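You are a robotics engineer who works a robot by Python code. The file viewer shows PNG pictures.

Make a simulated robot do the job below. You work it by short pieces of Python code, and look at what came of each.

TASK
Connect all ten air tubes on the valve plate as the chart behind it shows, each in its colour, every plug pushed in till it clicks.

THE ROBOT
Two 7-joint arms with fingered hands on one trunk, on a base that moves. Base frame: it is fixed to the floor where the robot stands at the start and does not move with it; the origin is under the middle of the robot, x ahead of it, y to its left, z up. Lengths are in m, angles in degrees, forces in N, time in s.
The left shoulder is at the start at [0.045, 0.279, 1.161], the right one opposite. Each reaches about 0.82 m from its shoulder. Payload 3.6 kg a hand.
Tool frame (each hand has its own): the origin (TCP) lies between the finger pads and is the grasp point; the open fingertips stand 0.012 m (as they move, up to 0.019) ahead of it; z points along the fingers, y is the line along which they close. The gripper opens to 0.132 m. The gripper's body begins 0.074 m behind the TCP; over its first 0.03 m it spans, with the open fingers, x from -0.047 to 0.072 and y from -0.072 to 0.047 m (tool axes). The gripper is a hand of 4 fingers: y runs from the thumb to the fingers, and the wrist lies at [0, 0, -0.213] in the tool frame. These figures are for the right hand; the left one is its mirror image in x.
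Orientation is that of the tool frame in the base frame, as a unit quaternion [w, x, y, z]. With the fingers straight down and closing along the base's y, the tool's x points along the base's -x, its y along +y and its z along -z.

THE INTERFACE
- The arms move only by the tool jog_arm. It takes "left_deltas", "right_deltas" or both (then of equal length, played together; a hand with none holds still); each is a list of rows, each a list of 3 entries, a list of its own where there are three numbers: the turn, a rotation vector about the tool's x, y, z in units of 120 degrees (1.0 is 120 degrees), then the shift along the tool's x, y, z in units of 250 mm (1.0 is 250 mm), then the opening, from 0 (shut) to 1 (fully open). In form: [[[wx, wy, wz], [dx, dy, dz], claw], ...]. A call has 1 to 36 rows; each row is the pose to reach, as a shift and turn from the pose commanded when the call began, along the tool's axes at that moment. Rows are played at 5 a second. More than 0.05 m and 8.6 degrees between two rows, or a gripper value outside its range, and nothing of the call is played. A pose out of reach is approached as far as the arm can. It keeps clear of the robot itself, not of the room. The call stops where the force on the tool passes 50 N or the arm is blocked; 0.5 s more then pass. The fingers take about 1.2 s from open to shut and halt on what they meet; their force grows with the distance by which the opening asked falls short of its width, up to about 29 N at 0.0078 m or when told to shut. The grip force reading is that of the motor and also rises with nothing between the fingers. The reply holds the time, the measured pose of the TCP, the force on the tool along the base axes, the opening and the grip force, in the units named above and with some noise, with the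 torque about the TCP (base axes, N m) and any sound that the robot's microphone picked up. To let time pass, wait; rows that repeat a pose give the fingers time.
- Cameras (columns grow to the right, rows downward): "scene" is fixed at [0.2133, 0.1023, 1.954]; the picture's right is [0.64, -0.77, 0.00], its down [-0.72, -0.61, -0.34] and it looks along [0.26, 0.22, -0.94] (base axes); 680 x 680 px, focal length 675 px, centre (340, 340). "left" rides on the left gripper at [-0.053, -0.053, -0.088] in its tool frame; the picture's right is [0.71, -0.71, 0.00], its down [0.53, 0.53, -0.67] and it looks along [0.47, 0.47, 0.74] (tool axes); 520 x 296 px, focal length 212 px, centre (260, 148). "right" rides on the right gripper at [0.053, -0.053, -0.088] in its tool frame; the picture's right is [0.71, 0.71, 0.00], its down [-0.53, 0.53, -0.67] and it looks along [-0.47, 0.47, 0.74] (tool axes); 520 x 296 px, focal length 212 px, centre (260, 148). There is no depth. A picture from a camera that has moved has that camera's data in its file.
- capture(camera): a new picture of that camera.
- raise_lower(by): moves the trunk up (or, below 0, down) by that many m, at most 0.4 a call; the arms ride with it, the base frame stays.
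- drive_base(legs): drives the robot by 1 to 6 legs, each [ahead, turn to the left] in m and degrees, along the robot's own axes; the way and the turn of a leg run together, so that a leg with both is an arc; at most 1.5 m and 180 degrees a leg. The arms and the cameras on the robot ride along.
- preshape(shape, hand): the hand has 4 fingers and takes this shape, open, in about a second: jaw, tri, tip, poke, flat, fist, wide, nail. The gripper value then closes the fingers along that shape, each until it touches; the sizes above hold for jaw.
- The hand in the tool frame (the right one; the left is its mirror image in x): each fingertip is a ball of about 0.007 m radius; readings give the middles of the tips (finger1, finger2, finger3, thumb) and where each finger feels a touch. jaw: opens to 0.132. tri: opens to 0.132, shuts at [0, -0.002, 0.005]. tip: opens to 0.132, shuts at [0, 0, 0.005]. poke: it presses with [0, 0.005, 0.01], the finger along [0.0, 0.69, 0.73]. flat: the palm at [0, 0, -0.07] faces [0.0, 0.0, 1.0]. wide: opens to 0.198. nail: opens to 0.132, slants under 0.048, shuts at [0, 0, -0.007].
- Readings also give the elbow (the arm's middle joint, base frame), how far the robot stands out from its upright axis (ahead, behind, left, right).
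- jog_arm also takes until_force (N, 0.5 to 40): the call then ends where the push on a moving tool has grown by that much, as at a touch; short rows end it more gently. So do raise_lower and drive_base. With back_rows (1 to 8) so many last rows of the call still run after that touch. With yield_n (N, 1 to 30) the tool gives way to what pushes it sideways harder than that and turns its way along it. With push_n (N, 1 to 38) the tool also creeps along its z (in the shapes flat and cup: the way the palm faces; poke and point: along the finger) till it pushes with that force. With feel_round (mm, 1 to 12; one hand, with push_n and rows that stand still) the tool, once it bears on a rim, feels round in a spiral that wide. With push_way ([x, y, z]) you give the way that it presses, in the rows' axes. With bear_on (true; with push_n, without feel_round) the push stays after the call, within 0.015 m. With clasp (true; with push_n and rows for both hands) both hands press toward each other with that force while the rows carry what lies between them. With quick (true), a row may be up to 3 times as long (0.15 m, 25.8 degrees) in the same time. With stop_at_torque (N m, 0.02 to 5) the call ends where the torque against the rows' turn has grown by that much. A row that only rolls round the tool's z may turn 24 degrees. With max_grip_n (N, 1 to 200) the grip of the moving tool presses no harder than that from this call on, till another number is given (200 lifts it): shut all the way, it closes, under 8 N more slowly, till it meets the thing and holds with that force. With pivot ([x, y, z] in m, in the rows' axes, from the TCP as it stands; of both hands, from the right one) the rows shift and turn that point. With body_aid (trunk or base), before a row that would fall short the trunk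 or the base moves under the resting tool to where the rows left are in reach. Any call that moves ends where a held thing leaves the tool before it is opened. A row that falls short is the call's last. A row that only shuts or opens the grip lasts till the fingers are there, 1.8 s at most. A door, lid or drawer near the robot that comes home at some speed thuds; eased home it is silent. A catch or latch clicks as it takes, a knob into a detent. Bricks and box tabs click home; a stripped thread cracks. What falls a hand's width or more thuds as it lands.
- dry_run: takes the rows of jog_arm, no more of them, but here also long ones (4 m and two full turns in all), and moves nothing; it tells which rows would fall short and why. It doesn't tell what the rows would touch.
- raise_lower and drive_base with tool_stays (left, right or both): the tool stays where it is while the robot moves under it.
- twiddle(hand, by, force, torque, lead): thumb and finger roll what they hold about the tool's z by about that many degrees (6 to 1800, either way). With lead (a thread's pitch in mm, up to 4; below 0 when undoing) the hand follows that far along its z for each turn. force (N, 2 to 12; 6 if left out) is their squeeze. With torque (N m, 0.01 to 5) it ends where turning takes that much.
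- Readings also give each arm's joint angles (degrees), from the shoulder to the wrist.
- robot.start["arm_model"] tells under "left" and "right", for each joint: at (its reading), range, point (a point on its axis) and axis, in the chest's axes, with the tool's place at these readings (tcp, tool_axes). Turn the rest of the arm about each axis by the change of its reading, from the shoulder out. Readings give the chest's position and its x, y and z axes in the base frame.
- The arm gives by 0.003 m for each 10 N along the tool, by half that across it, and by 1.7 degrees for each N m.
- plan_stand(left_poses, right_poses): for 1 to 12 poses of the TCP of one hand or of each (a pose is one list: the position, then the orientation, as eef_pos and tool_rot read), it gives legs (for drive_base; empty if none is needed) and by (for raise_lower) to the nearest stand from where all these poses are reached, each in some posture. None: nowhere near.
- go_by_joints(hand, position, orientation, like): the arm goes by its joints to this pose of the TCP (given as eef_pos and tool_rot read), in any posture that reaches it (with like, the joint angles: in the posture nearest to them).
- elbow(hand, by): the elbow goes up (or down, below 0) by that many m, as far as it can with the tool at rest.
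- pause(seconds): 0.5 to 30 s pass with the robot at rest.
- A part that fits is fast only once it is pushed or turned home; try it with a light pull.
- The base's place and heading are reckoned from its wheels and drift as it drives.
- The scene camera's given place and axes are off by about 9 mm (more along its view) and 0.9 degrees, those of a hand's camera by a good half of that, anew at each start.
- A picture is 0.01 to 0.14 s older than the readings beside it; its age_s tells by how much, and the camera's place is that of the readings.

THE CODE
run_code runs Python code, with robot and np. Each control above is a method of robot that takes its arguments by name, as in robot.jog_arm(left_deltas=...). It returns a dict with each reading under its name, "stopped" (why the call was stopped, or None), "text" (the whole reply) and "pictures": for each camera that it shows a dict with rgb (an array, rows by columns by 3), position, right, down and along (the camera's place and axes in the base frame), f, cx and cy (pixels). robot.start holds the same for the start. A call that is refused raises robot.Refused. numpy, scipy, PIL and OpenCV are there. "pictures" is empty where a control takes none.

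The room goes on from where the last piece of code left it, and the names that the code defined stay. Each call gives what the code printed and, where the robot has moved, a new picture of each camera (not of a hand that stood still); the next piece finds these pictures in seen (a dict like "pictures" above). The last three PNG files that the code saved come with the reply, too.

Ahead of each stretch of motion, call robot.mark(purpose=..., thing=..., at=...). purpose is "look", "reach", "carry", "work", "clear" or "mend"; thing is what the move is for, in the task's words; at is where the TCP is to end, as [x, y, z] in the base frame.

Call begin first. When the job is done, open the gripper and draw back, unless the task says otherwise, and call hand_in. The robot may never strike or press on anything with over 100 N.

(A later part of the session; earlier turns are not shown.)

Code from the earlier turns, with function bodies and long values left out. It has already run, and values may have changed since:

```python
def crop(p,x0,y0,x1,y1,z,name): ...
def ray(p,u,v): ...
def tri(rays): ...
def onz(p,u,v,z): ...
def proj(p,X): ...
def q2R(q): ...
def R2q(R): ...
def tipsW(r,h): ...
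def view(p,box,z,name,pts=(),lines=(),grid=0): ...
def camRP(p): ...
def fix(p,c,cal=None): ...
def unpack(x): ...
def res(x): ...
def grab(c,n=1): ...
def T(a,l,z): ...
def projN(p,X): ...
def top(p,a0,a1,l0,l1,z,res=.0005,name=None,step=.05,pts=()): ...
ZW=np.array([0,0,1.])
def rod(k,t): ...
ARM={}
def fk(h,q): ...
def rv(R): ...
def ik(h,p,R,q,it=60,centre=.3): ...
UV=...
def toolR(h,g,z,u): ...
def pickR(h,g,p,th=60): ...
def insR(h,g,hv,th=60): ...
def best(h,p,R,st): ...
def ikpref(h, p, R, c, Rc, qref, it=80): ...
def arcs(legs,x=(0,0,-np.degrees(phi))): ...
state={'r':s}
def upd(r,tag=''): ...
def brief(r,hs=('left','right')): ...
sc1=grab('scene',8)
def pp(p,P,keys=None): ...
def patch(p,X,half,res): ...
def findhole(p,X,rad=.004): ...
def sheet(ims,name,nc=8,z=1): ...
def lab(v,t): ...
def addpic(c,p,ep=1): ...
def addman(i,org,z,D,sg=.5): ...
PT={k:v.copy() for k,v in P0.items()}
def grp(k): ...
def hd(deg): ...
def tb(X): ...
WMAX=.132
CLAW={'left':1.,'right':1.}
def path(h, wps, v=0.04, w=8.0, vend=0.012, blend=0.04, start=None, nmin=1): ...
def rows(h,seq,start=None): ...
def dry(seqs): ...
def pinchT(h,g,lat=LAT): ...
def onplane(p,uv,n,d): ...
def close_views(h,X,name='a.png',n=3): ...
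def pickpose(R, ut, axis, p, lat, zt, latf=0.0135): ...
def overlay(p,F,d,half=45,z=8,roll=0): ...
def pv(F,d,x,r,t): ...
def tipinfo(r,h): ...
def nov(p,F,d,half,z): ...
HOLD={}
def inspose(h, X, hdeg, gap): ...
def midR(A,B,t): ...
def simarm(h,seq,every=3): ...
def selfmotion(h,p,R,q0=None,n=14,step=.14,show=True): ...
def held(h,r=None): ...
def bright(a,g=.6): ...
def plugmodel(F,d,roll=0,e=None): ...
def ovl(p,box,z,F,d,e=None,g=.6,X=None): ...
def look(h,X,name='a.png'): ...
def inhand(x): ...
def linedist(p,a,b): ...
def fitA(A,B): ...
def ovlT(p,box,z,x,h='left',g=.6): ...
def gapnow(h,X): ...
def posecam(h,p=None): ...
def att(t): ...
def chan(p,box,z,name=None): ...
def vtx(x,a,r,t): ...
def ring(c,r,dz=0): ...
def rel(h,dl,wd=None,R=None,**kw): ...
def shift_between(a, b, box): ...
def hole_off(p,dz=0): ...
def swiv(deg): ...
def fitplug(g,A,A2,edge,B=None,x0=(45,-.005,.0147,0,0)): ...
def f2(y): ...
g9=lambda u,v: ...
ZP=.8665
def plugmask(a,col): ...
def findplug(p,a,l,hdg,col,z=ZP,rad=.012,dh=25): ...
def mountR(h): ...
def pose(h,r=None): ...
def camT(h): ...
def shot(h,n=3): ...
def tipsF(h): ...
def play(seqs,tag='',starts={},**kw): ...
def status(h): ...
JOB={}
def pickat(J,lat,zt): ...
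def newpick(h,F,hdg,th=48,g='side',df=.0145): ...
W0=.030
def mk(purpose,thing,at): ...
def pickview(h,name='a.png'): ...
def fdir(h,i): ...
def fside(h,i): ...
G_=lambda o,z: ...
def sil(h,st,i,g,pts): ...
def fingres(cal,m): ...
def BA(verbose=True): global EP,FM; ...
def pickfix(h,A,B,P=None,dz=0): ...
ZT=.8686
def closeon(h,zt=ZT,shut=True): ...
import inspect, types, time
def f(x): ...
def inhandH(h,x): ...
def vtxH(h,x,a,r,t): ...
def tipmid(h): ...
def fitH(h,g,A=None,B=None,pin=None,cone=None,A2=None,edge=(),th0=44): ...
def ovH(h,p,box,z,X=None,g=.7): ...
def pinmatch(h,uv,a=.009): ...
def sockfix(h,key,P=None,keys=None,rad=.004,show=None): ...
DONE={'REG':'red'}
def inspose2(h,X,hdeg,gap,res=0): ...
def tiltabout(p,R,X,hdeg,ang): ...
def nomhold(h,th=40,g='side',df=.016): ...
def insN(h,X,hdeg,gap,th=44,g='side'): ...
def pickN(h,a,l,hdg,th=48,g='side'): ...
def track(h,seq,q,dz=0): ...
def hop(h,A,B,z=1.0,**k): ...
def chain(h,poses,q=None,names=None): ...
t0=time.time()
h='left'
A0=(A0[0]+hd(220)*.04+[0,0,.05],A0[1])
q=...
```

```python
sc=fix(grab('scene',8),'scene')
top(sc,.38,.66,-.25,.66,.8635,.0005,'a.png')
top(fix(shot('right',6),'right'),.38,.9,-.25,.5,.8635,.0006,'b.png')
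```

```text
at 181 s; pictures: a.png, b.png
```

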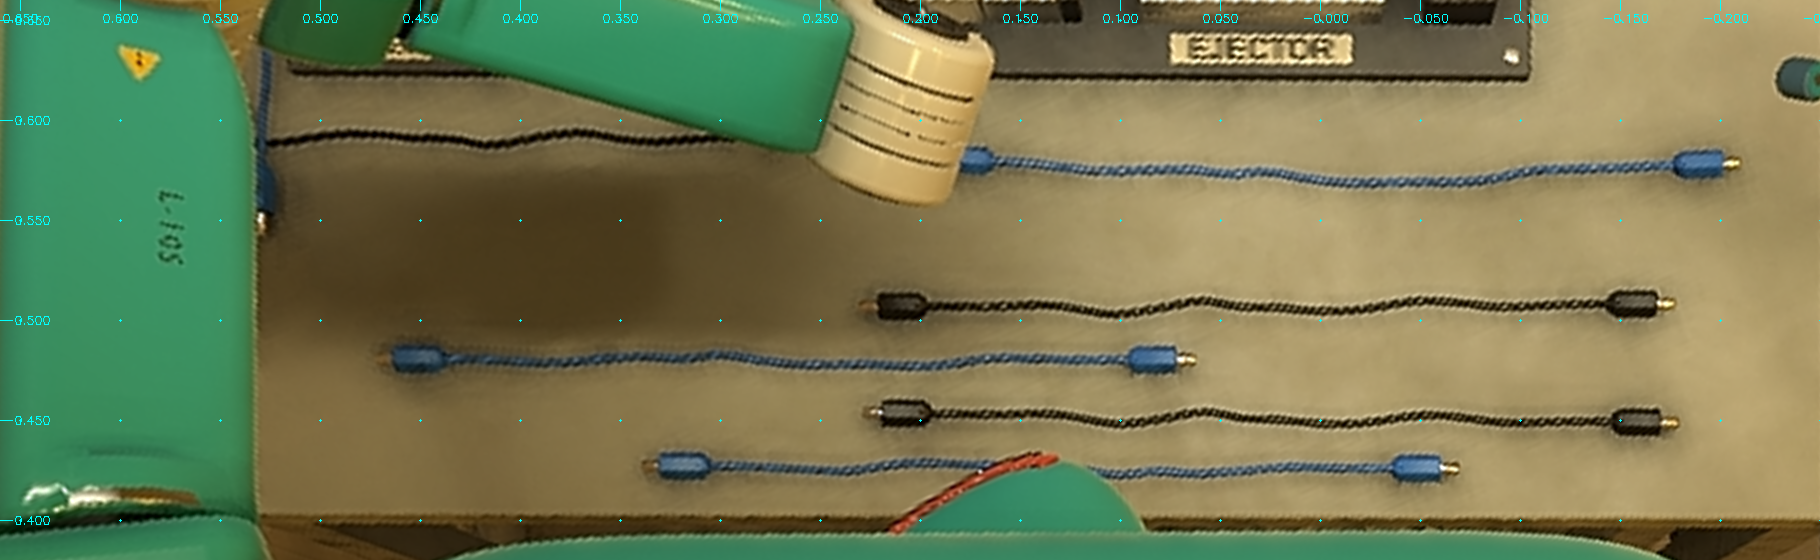

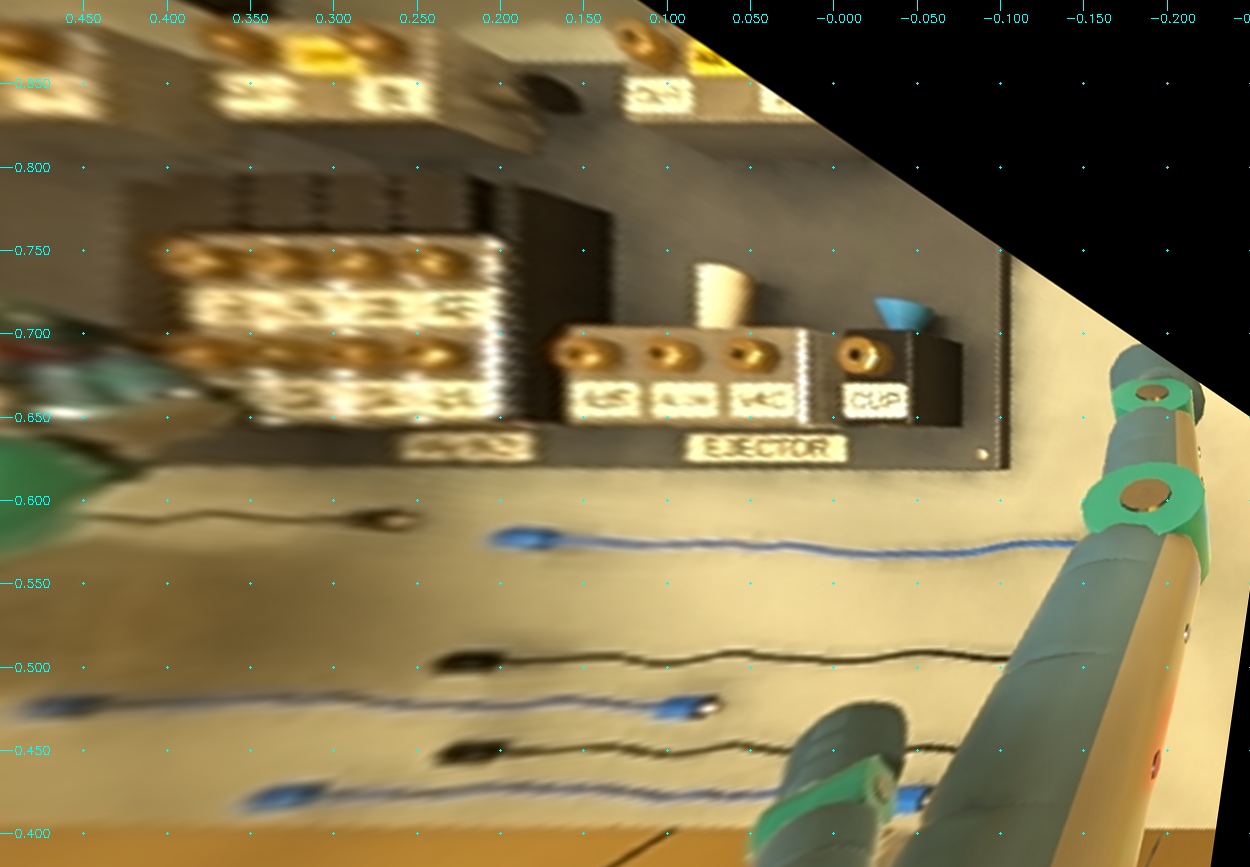

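```python
for k in('A1','B1'):
  for hh in(185,200,215,232):
    p,R=insN('right',PT[k],hh,0,46);o=selfmotion('right',p,R,[61,1,-80,66,-156,49,-87],n=12,show=False);b=max(o,key=lambda z:z[2]);ok=[z for z in o if z[2]>5]
    print(k,hh,'best',b[0].round(),b[1].round(2),round(b[2]),'| elbow z range ok',[round(z[1][2],2) for z in (ok[:1]+ok[-1:])])
h='right'
sq=hop(h,pose(h),pickN(h,.58,.175,90),z=.98)[::2]
A=pickN(h,.58,.175,90);B=insN(h,PT['A1'],205,.005)
print(robot.dry_run(right_deltas=rows(h,sq+[(A[0],A[1],0)]+hop(h,A,B)[::2]+[(B[0],B[1],0)]))['text'])
```

```text
A1 185 best [  76.  -13.  -90.   59. -150.   74.  -37.] [ 0.49 -0.03  1.17] 10 | elbow z range ok [np.float64(1.16), np.float64(1.25)]
A1 200 best [  85.   -5. -102.   70. -143.   60.  -35.] [ 0.52 -0.05  1.22] 18 | elbow z range ok [np.float64(1.15), np.float64(1.29)]
A1 215 best [  94.   -2. -113.   76. -143.   41.  -32.] [ 0.53 -0.06  1.26] 21 | elbow z range ok [np.float64(1.13), np.float64(1.3)]
A1 232 best [  81.    8.  -99.   76. -142.   34.  -68.] [ 0.54 -0.12  1.21] 22 | elbow z range ok [np.float64(1.05), np.float64(1.29)]
B1 185 best [  78.  -16.  -90.   46. -146.   65.  -43.] [ 0.48 -0.01  1.18] 7 | elbow z range ok [np.float64(1.16), np.float64(1.22)]
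B1 200 best [  79.   -6.  -94.   59. -145.   56.  -49.] [ 0.51 -0.05  1.19] 17 | elbow z range ok [np.float64(1.15), np.float64(1.27)]
B1 215 best [  84.    0. -102.   65. -140.   40.  -54.] [ 0.53 -0.08  1.22] 23 | elbow z range ok [np.float64(1.12), np.float64(1.29)]
B1 232 best [  77.    6.  -92.   64. -131.   31.  -89.] [ 0.53 -0.12  1.19] 29 | elbow z range ok [np.float64(1.06), np.float64(1.28)]
right hand would fall short: row 11, 12, 13, 14, 15, 16, 17, 18, 19, 20, 21 (row 11: the arm would meet the other arm; short by 0.004 m and 2.0 degrees; the last pose is in reach with the trunk moved by -0.2 m; with body_aid the robot looks for a place from which the rows are in reach)
right fingertips at the last pose, as now bent (base frame): [[0.559, 0.505, 0.968], [0.627, 0.429, 0.968], [0.575, 0.382, 0.895], [0.505, 0.457, 0.895]]
at 184 s; pictures: scene
```

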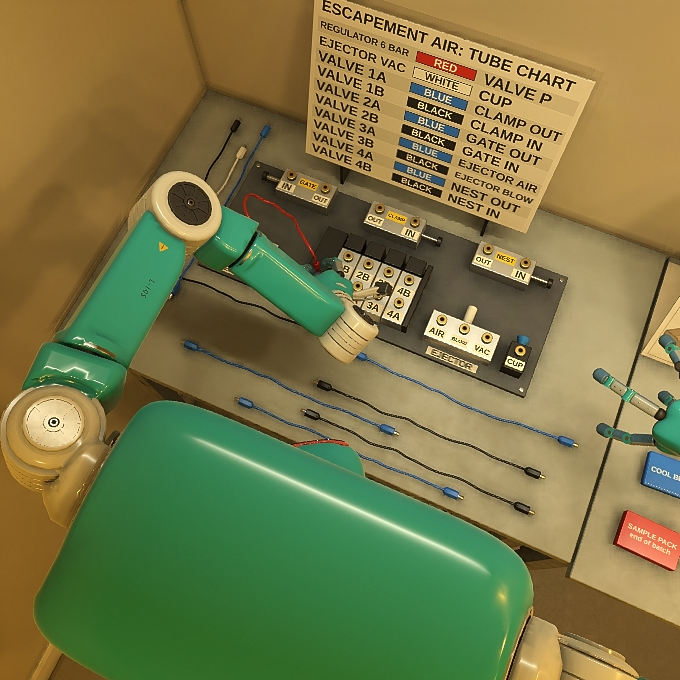

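```python
F,t,v=findplug(fix(sc1,'scene'),.58,.178,90,'blue');F2,t2,v2=findplug(sc,.58,.178,90,'blue');sheet([v,v2],'a.png',2)
def release(h,hdeg,lift=0):
    p0,R0=pose(h);return [(p0+hd(hdeg)*x/1000+[0,0,(z+lift)/1000],R0,w) for x,z,w in[(0,3,.021),(3,7,.026),(12,15,.028),(26,30,.03),(40,52,.03)]]
def after(h,sq,wps,**k):
    old=CLAW[h];CLAW[h]=sq[-1][2]/WMAX;o=path(h,wps,start=sq[-1][:2],**k);CLAW[h]=old;return sq+o
PARK={'left':(T(.70,.36,1.13),pickR('left','side',hd(-90),25))}
h='left';sl=release(h,220);pp,RP=PARK['left']
sl=after(h,sl,[(T(.635,.29,1.07),midR(sl[-1][1],RP,.35),None),(pp,RP,None)],v=.045,vend=.02)
J=newpick('right',F,t,48,'side',.016)
pr=pickat(J,.0155,ZT+.014)
p0,R0=pose('right')
sr=[(p0,R0,WMAX)]*6+path('right',[(pr+T(0,-.05,.06),J['R'],W0),(pr,J['R'],W0)])
print(len(sl),len(sr))
for hh,sq in(('left',sl),('right',sr)):
    Q,E,EL,M=track(hh,sq,np.array(state['r'][hh+'_joint angles']));print(hh,E.max().round(4),M.min(0).round(),Q[-1].round(),EL[-1].round(2),EL[:,1].max().round(3))
n=max(len(sl),len(sr));sl+=[sl[-1]]*(n-len(sl));sr+=[sr[-1]]*(n-len(sr));dry({'left':sl,'right':sr})
```

```text
plug face [0.5799 0.193  0.8665] heading 89.0 fit 0.91
plug face [0.5791 0.179  0.8665] heading 88.0 fit 0.7
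19 20
left 0.0 [ 62.  47.  38.  27.  24.  14. 151.] [ 101.   69. -105.   90.  -45.   61.  -21.] [0.45 0.58 1.4 ] 0.581
right 0.0 [ 66.  35.  99.  19.  42.  48. 151.] [  31.   12.  -48.   90. -122.   59.    8.] [ 0.41 -0.21  1.02] -0.211
every row is in reach
left fingertips at the last pose, as now bent (base frame): [[0.57, 0.562, 1.124], [0.553, 0.555, 1.125], [0.562, 0.552, 1.135], [0.569, 0.549, 1.133]]
right fingertips at the last pose, as now bent (base frame): [[0.558, 0.328, 0.858], [0.46, 0.299, 0.858], [0.441, 0.365, 0.934], [0.539, 0.394, 0.934]]
at 186 s; pictures: scene, a.png
```

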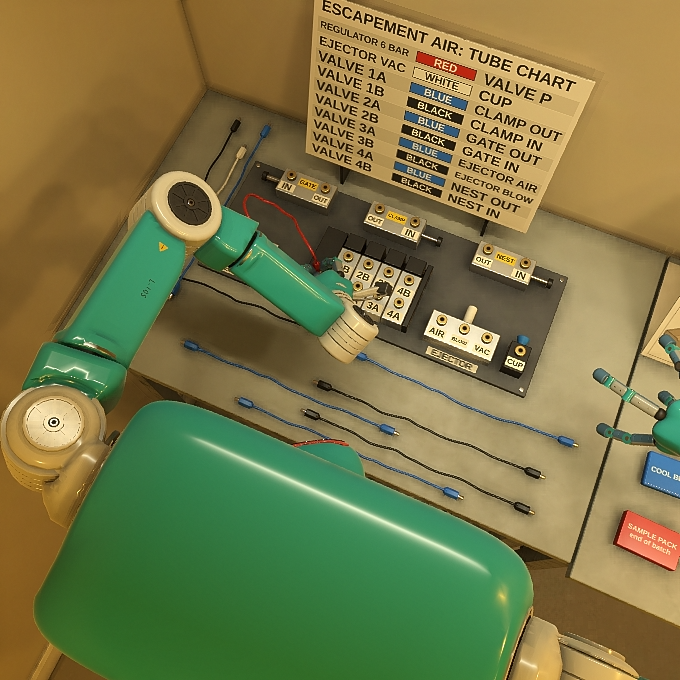

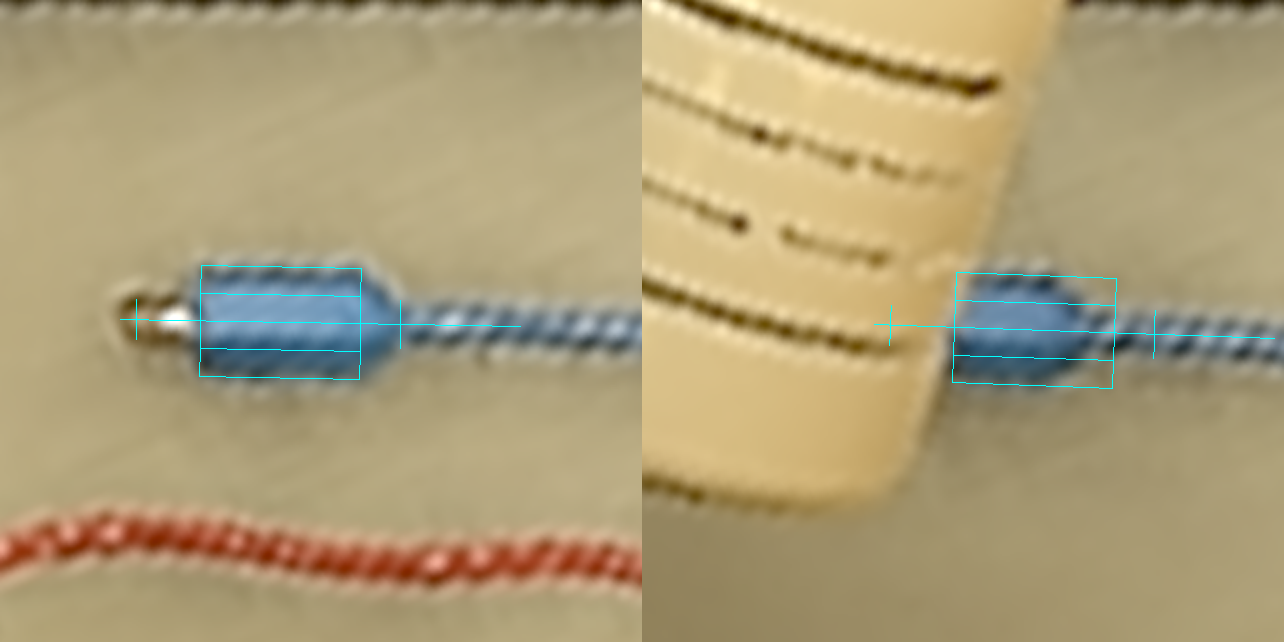

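```python
J=newpick('right',T(.5797,.186,ZP),89,48,'side',.016)
pr=pickat(J,.0155,ZT+.012)
sr=path('right',[(pr+T(0,-.05,.06),J['R'],W0),(pr,J['R'],W0)],v=.03)
sr=[(p,R,max(W0,WMAX-(i+1)*.022)) for i,(p,R,w) in enumerate(sr)];print(len(sr))
mk('clear','red tube plug in VALVE P',pp)
r=play({'left':sl[:5],'right':sr[:5]},max_grip_n=7)
mk('reach','blue tube plug',pr)
if not r['stopped']:r=play({'left':sl[5:],'right':sr[5:]},starts={'left':sl[4][:2],'right':sr[4][:2]},max_grip_n=7)
status('left');status('right');pickview('right')
```

```text
16
t191.7 left tcp [0.7003 0.3633 1.1326] F [ 0.2  0.3 -0.5] w 0.0298 g 0.1 q [ 79  70 -72  90 -63  74 -10] elb [0.45 0.6  1.33] left extent 0.673
   tips [[-22.4, -0.5, 4.6], [0.0, 22.2, 4.8], [21.5, -0.4, 4.0], [-0.2, -20.2, 4.8]] z [1121.9 1121.6 1135.5 1134.2] touch []
t191.7 right tcp [0.5776 0.1727 0.897 ] F [-0.1 -0.8  0.8] w 0.0285 g 0.1 q [  33   15  -51   92 -120   57   10] elb [ 0.42 -0.23  1.03] left extent 0.673
   tips [[20.5, -0.2, 4.9], [-0.3, 21.3, 4.4], [-20.8, 0.0, 4.6], [-0.2, -22.5, 4.5]] z [883.1 883.  904.8 905.9] touch []
at 192 s; pictures: scene, right, left, a.png
```

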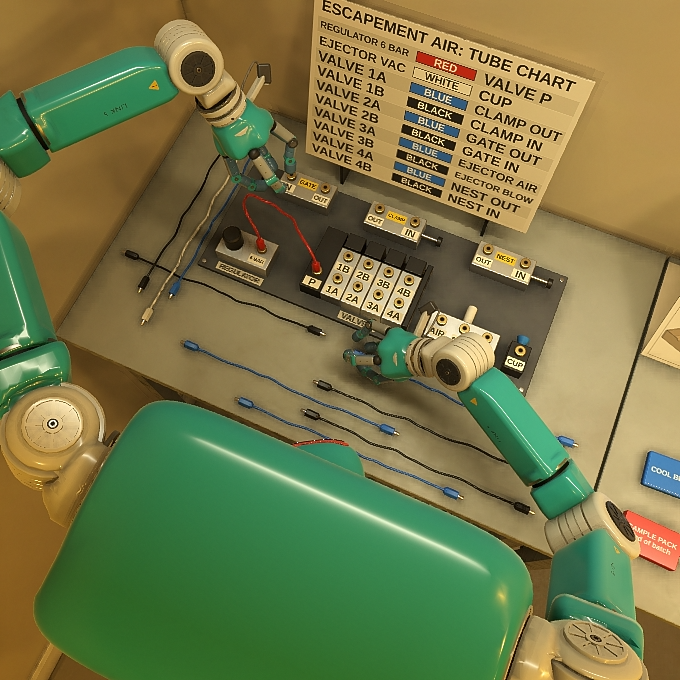

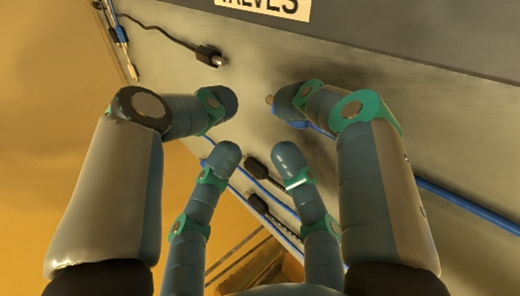

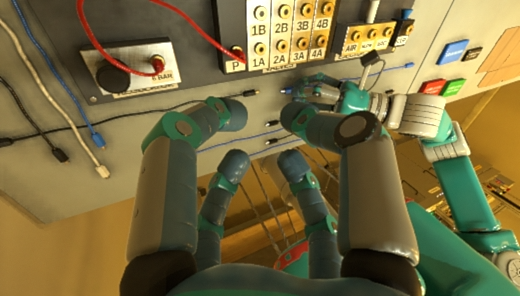

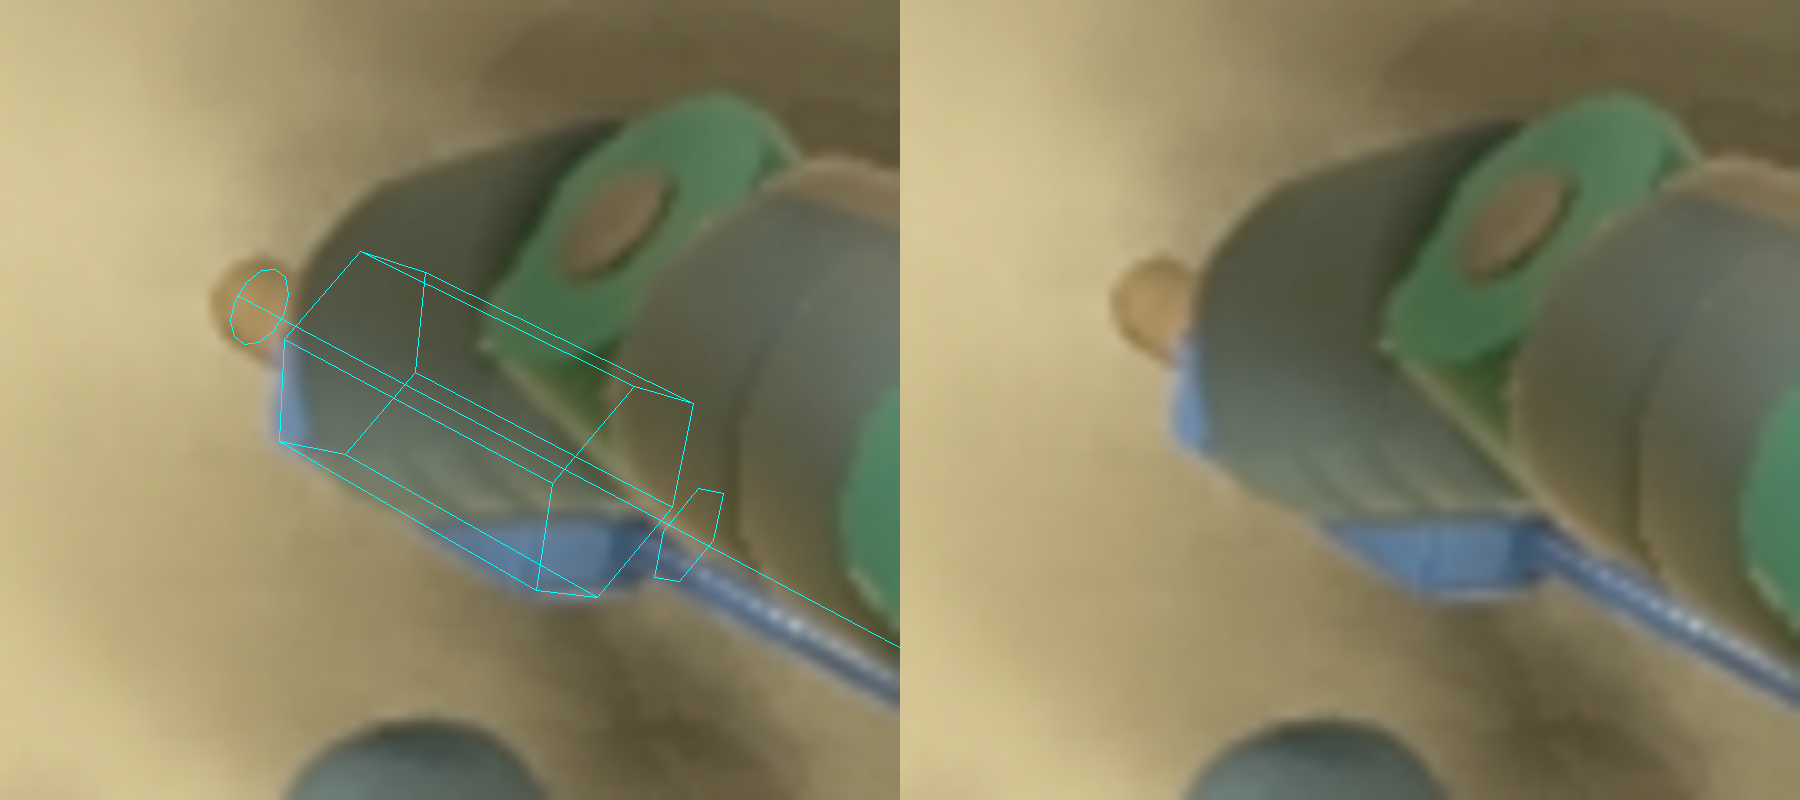

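```python
ims=[]
for hh in('left','right'):
    P=grab(hh,8);c=camT(hh);L=[]
    for tp in np.array(state['r'][hh+'_fingertips']):
        uv,z=projN(c,tp);L.append([uv+.007*212/np.linalg.norm(tp-c['position'])*np.array([np.cos(t),np.sin(t)]) for t in np.linspace(0,2*np.pi,30)])
    ims.append(view(dict(rgb=bright(np.asarray(P['rgb']),.7)),(180,70,340,200),5.8,None,lines=L))
    globals()['P'+hh[0]]=P
sheet(ims,'a.png',2)
```

```text
at 192 s; pictures: a.png
```

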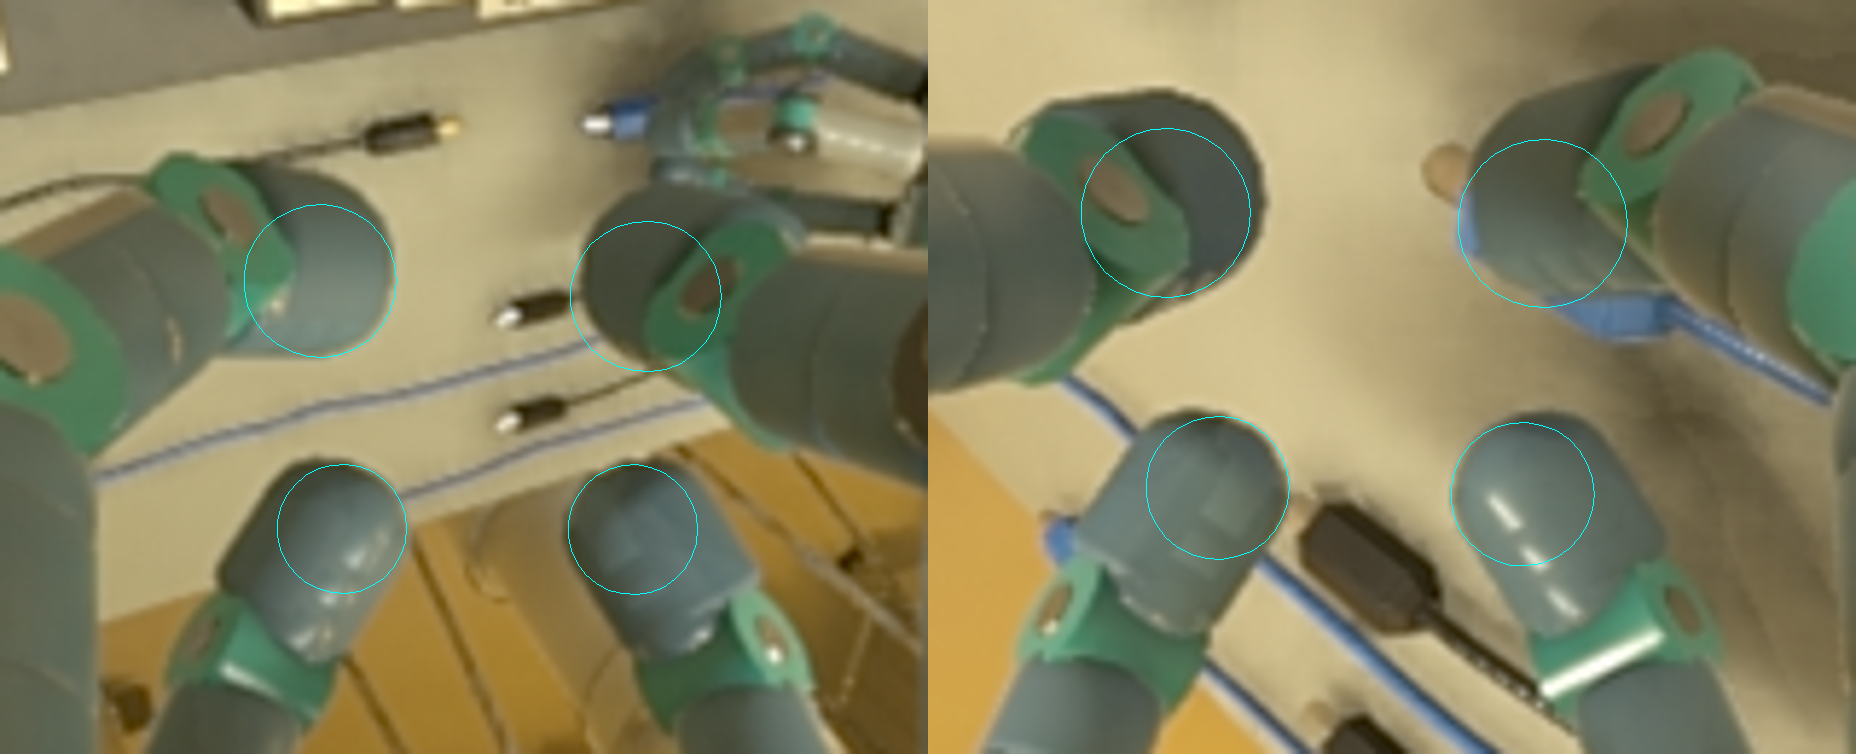

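```python
h='right';J0=JOB[h];F,t=pickfix(h,(522,596),(275,445))
J=newpick(h,F,t,48,'side',.016);J['P']=J0['P'];J['box']=J0['box']
p1=pickat(J,.0155,ZT+.0025);print(tb(p1),tb(pose(h)[0]))
mk('reach','blue tube plug',pickat(J,.0106,ZT))
p0,R0=pose(h)
r=play({h:[(p0+(p1-p0)*[.8,.8,.55],J['R'],W0),(p1,J['R'],W0)]},max_grip_n=7);status(h);pickview(h)
```

```text
axial 0.6 far 0.6 yaw -0.6 [ 0.3  0.  -0.4  0.  -0.1]
[0.5788 0.1742 0.886 ] [0.5776 0.1727 0.897 ]
t192.4 right tcp [0.58   0.1754 0.8863] F [ 0.5 -0.5 -0.8] w 0.0285 g 0.1 q [  32   14  -51   90 -120   55    9] elb [ 0.41 -0.22  1.02] left extent 0.673
   tips [[20.5, -0.2, 4.9], [-0.3, 21.3, 4.4], [-20.8, 0.0, 4.6], [-0.2, -22.5, 4.5]] z [872.3 872.4 894.3 895.3] touch []
at 192 s; pictures: scene, right, a.png
```

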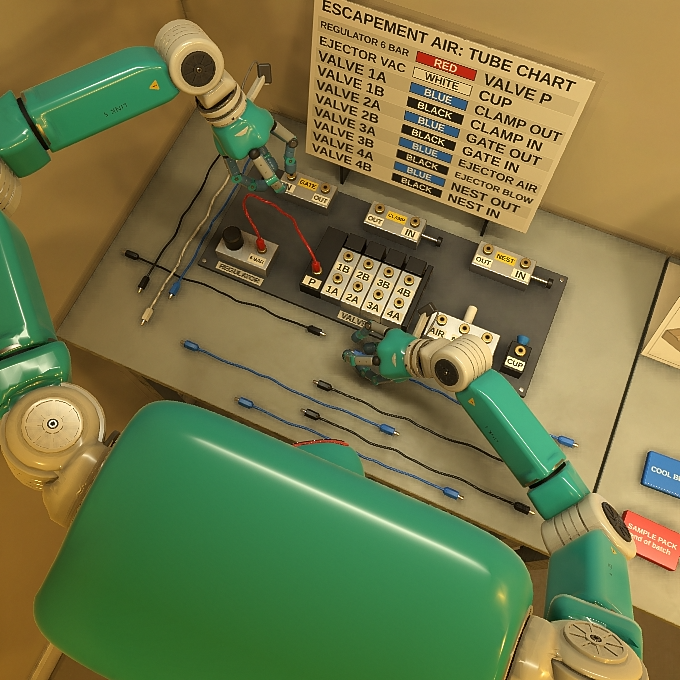

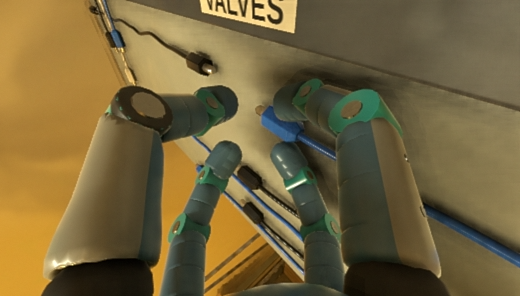

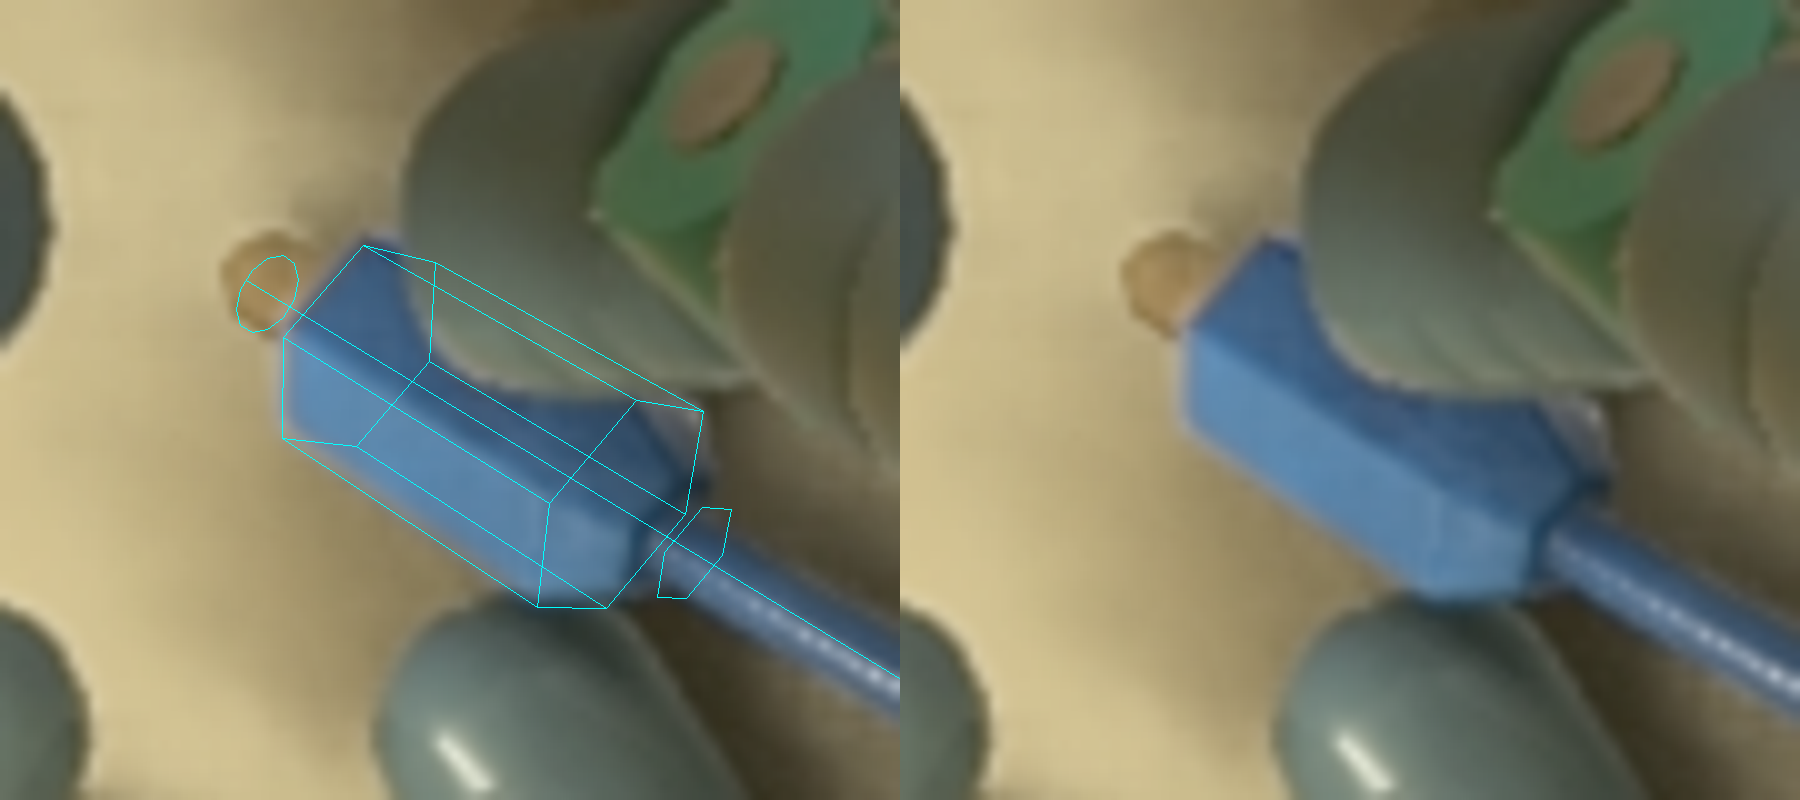

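```python
J0=JOB[h];F,t=pickfix(h,(531,600),(285,428))
J=newpick(h,F,t,48,'side',.016);J['P']=J0['P'];J['box']=J0['box']
r=closeon(h,.8683);status(h)
HOLD[h]=nomhold(h,48);p0,R0=pose(h);print('F in tool',(R0.T@(F-p0)*1000).round(1),(HOLD[h]['F']*1000).round(1),'tips mid',np.array(tipmid(h))*1000)
P=fix(shot(h,4),h);bx=(215,90,305,170)
sheet([ovH(h,P,bx,10),view(dict(rgb=bright(np.asarray(P['rgb']),.7)),bx,10,None)],'a.png',2)
```

```text
axial 0.1 far -0.6 yaw -0.7 [ 0.4  0.  -0.5  0.  -0.1]
t198.8 right tcp [0.5797 0.173  0.8797] F [-0.6 -0.7  3.1] w 0.019 g 7.2 q [  32   14  -52   90 -121   55   10] elb [ 0.41 -0.23  1.02] left extent 0.673
   tips [[13.5, 0.2, 3.6], [0.4, 13.9, 4.2], [-7.3, 0.0, -0.1], [-0.3, -10.3, 2.1]] z [870.1 869.4 883.6 883.9] touch [[12, 4, 9], [4, 12, 8], None, None]
F in tool [-0.   0.8 19.1] [ 1.1  1.1 18.9] tips mid [-9.8995  3.9     0.0707]
at 200 s; pictures: scene, right, a.png
```

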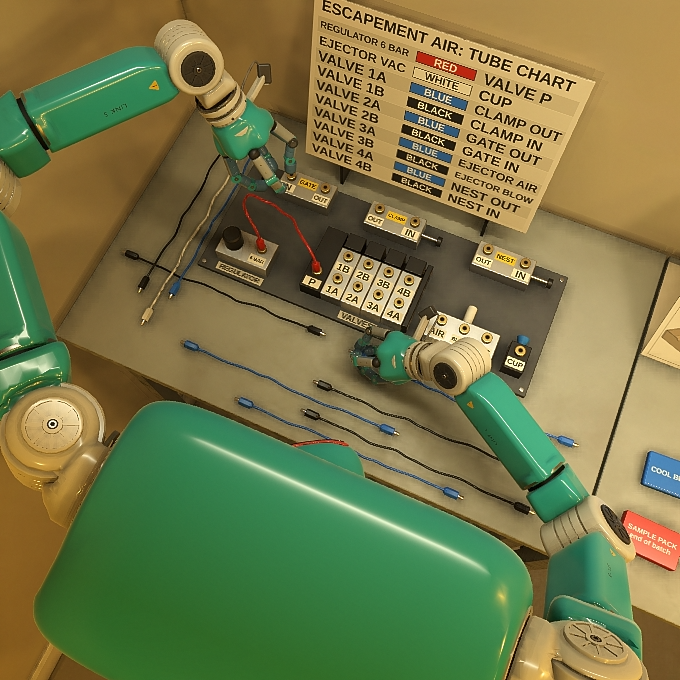

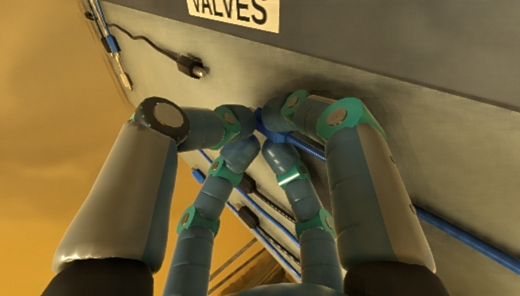

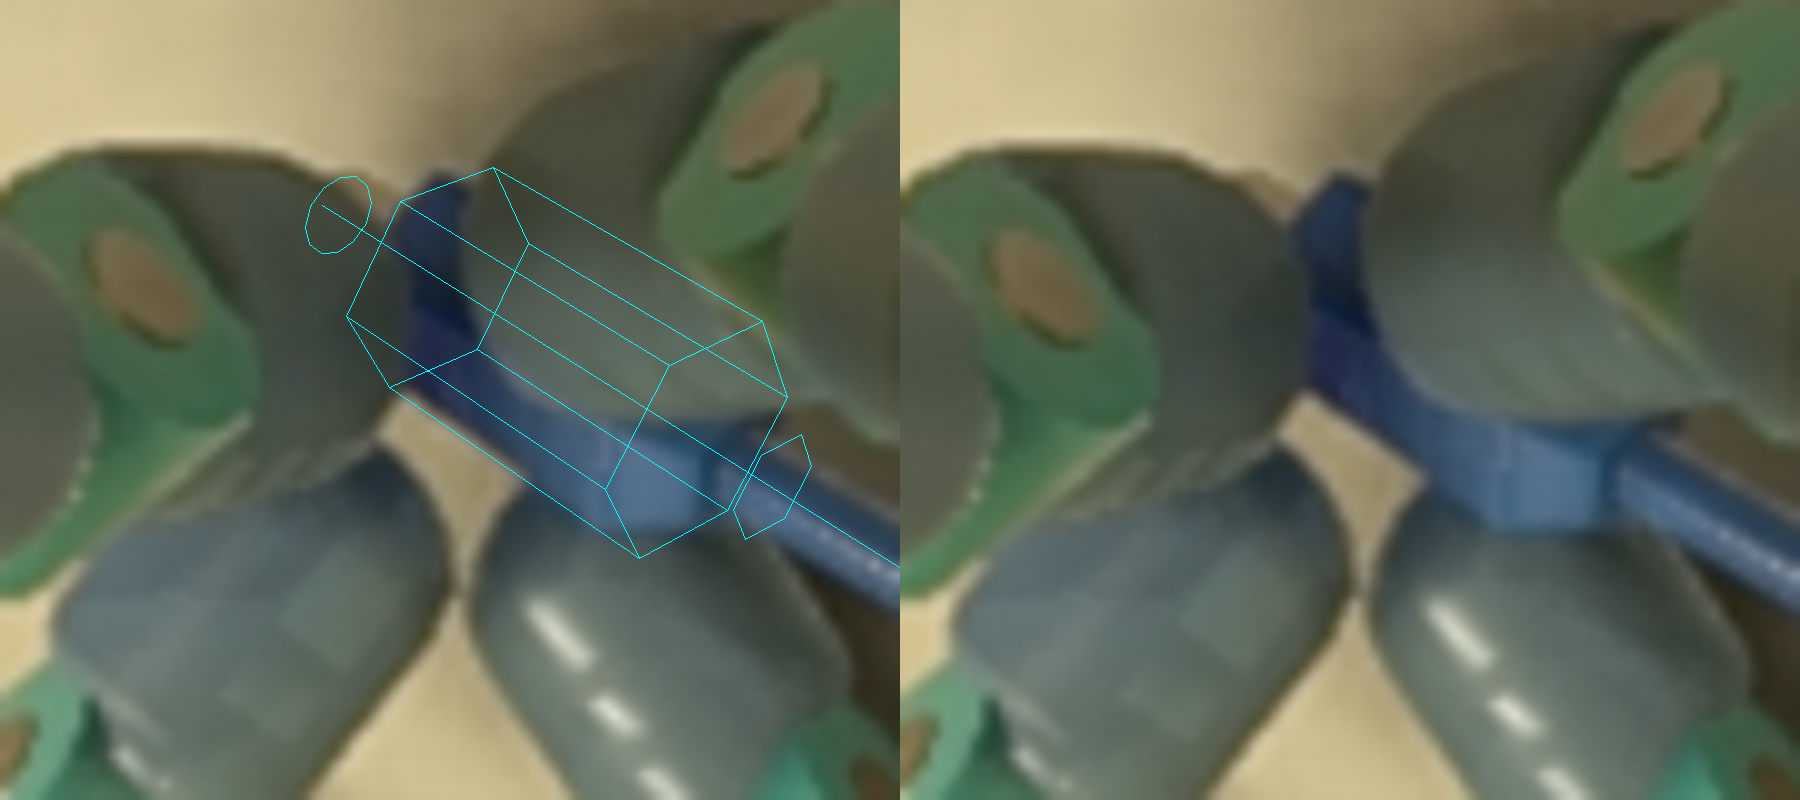

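```python
HOLD[h]=nomhold(h,40)
p0,R0=pose(h);pI,RI=inspose2(h,PT['A1'],202,.009,3)
seq=[(p0+[0,0,.0005],R0,0)]+path(h,[(p0+[0,0,.025],R0,0),(T(.545,.255,.94),midR(R0,RI,.42),0),(T(.535,.305,.965),midR(R0,RI,.7),0),(T(.63,.272,.975),midR(R0,RI,.97),0),(pI+[0,0,.02],RI,0),(pI,RI,0)])
Q,E,EL,M=track(h,seq,np.array(state['r'][h+'_joint angles']));print(len(seq),E.max(),M.min(0).round());print(Q[::4].round(),Q[-1].round(),EL[::4].round(2));dry({h:seq})
```

```text
22 5.183771165166694e-16 [ 90.  13.  53.  50.  10.  34. 130.]
[[  31.   14.  -52.   89. -121.   54.    9.]
 [  40.   10.  -56.   94. -132.   66.    7.]
 [  51.    0.  -64.   91. -143.   77.   -3.]
 [  67.   -8.  -76.   84. -145.   81.  -12.]
 [  78.   -6.  -85.   81. -147.   77.  -29.]
 [  78.   -2.  -92.   75. -153.   65.  -42.]] [  78.   -3.  -94.   74. -154.   64.  -41.] [[ 0.41 -0.22  1.02]
 [ 0.45 -0.19  1.04]
 [ 0.47 -0.12  1.08]
 [ 0.49 -0.06  1.14]
 [ 0.51 -0.05  1.19]
 [ 0.52 -0.07  1.19]]
right hand would fall short: row 14, 15, 16, 17 (row 14: the arm would meet the robot's body; short by 0.011 m and 8.0 degrees; another posture of the arm reaches the last pose; with body_aid the robot looks for a place from which the rows are in reach)
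right fingertips at the last pose, as now bent (base frame): [[0.565, 0.457, 0.942], [0.578, 0.442, 0.942], [0.565, 0.438, 0.934], [0.557, 0.447, 0.931]]
at 202 s; pictures: scene
```

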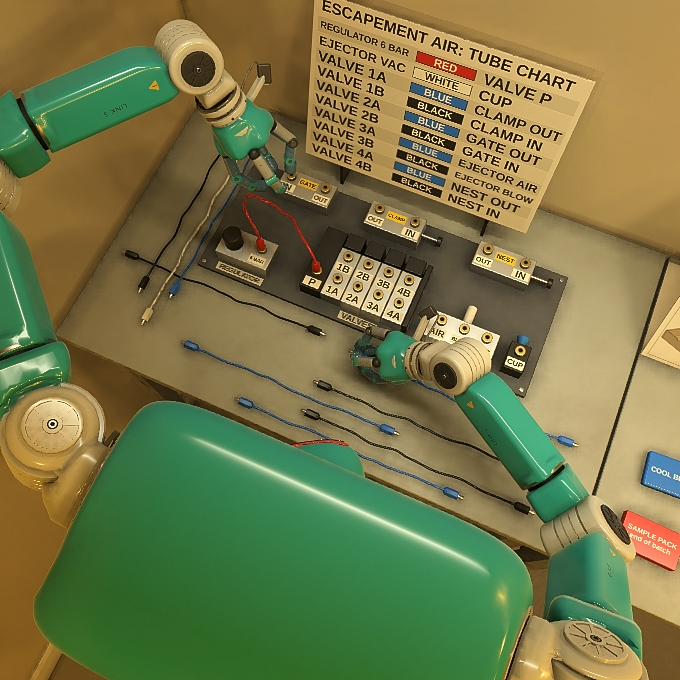

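```python
pI,RI=inspose2(h,PT['A1'],208,.009,3);_,RM=inspose2(h,PT['A1'],250,.009,3)
seq=[(p0+[0,0,.0005],R0,0)]+path(h,[(p0+[0,0,.025],R0,0),(T(.545,.255,.94),midR(R0,RM,.35),0),(T(.535,.31,.965),midR(R0,RM,.62),0),(T(.63,.275,.975),midR(midR(R0,RM,.7),RI,.75),0),(pI+[0,0,.02],RI,0),(pI,RI,0)])
Q,E,EL,M=track(h,seq,np.array(state['r'][h+'_joint angles']));print(len(seq),E.max(),M.min(0).round());print(Q[::4].round(),Q[-1].round(),EL[::4].round(2));dry({h:seq})
```

```text
23 4.704555611657677e-16 [ 97.  22.  64.  50.   2.  47. 112.]
[[  31.   14.  -52.   89. -121.   54.    9.]
 [  37.   12.  -55.   94. -127.   59.   -2.]
 [  42.    6.  -60.   94. -135.   62.  -21.]
 [  49.    1.  -64.   91. -140.   62.  -42.]
 [  59.   -0.  -70.   88. -147.   65.  -56.]
 [  66.    1.  -78.   81. -160.   67.  -60.]] [  67.    0.  -83.   76. -162.   63.  -58.] [[ 0.41 -0.22  1.02]
 [ 0.43 -0.2   1.03]
 [ 0.45 -0.16  1.05]
 [ 0.47 -0.13  1.07]
 [ 0.49 -0.11  1.11]
 [ 0.51 -0.1   1.14]]
every row is in reach
right fingertips at the last pose, as now bent (base frame): [[0.565, 0.456, 0.942], [0.579, 0.442, 0.942], [0.566, 0.437, 0.934], [0.557, 0.445, 0.931]]
at 204 s; pictures: scene
```

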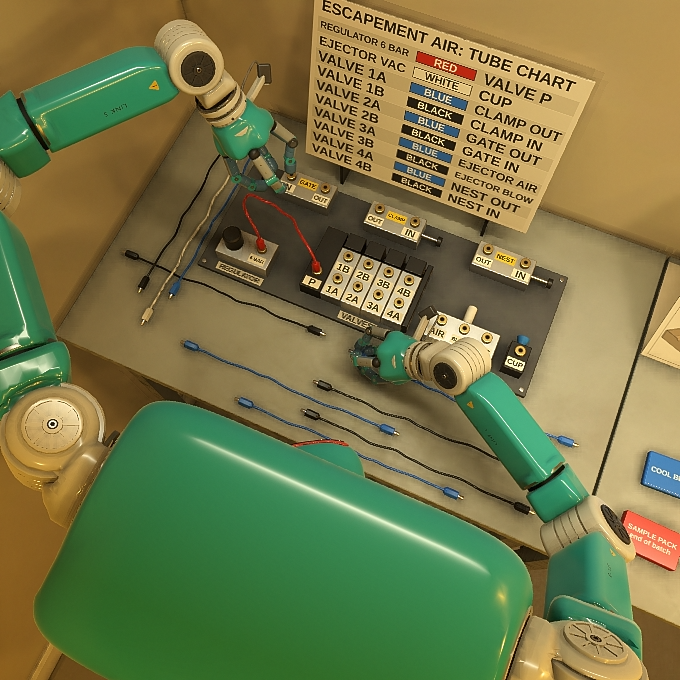

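```python
def hview(h,key,z=11,name='a.png',g=.7):
    X,P=sockfix(h,key);gapnow(h,X);bx=(220,90,305,170) if h=='left' else (215,85,300,165)
    sheet([ovH(h,P,bx,z,X,g),view(dict(rgb=bright(np.asarray(P['rgb']),g)),bx,z,None)],name,2);JOB[h].update(X=X,PP=P,g=G_(bx[:2],z),key=key);return X
def vtxring(h,x):
    ring=lambda a,r,n:[vtxH(h,x,a,r,t) for t in np.linspace(0,360,n+1)]
    L=[ring(0,.0069,6),ring(-.02,.0069,6),ring(-.0235,.0045,6)];L+=[[a,b] for a,b in zip(L[0][:6],L[1][:6])]+[[vtxH(h,x,.0105,0,0),vtxH(h,x,-.04,0,0)]];return L
def ovH(h,p,box,z,X=None,g=.7):
    x=HOLD[h]['x'];c=camT(h);q=dict(p);q['rgb']=bright(np.asarray(p['rgb']),g)
    ls=[projN(c,np.array(l))[0] for l in vtxring(h,x)];b=vtxH(h,x,.0075,0,0);ls.append([proj(c,b)+.003*212/projN(c,b)[1]*np.array([np.cos(t),np.sin(t)]) for t in np.linspace(0,2*np.pi,25)])
    if X is not None:ls+=[projN(p,np.array([X+r_*hd(t) for t in range(0,361,15)]))[0] for r_ in(.0032,.0085)]
    return view(q,box,z,None,lines=ls)
mk('carry','blue tube plug to VALVE 1A',pI)
r=play({h:seq},max_grip_n=17);status(h);X=hview(h,'A1')
```

```text
t210.2 right tcp [0.6716 0.2574 0.9385] F [ 0.3 -0.8  0.1] w 0.0189 g 17.2 q [  76    0  -92   76 -155   60  -48] elb [ 0.52 -0.09  1.18] left extent 0.673
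   tips [[13.3, 0.2, 3.9], [0.2, 13.1, 4.0], [-2.5, -0.3, -1.2], [0.2, -7.3, 1.1]] z [942.8 942.6 937.9 934.1] touch [[12, 4, 8], [4, 11, 8], None, None]
[('A1', 1.8, [3.8, -1.2]), ('A2', 1.1, [-0.6, -0.8]), ('A3', 1.1, [-0.2, -2.0]), ('B1', 0.2, [1.2, -3.8])]
pin tip - hole (mm) [ 0.7  1.8 10. ] tilt 3.1 face height 20.0
at 211 s; pictures: scene, right, a.png
```

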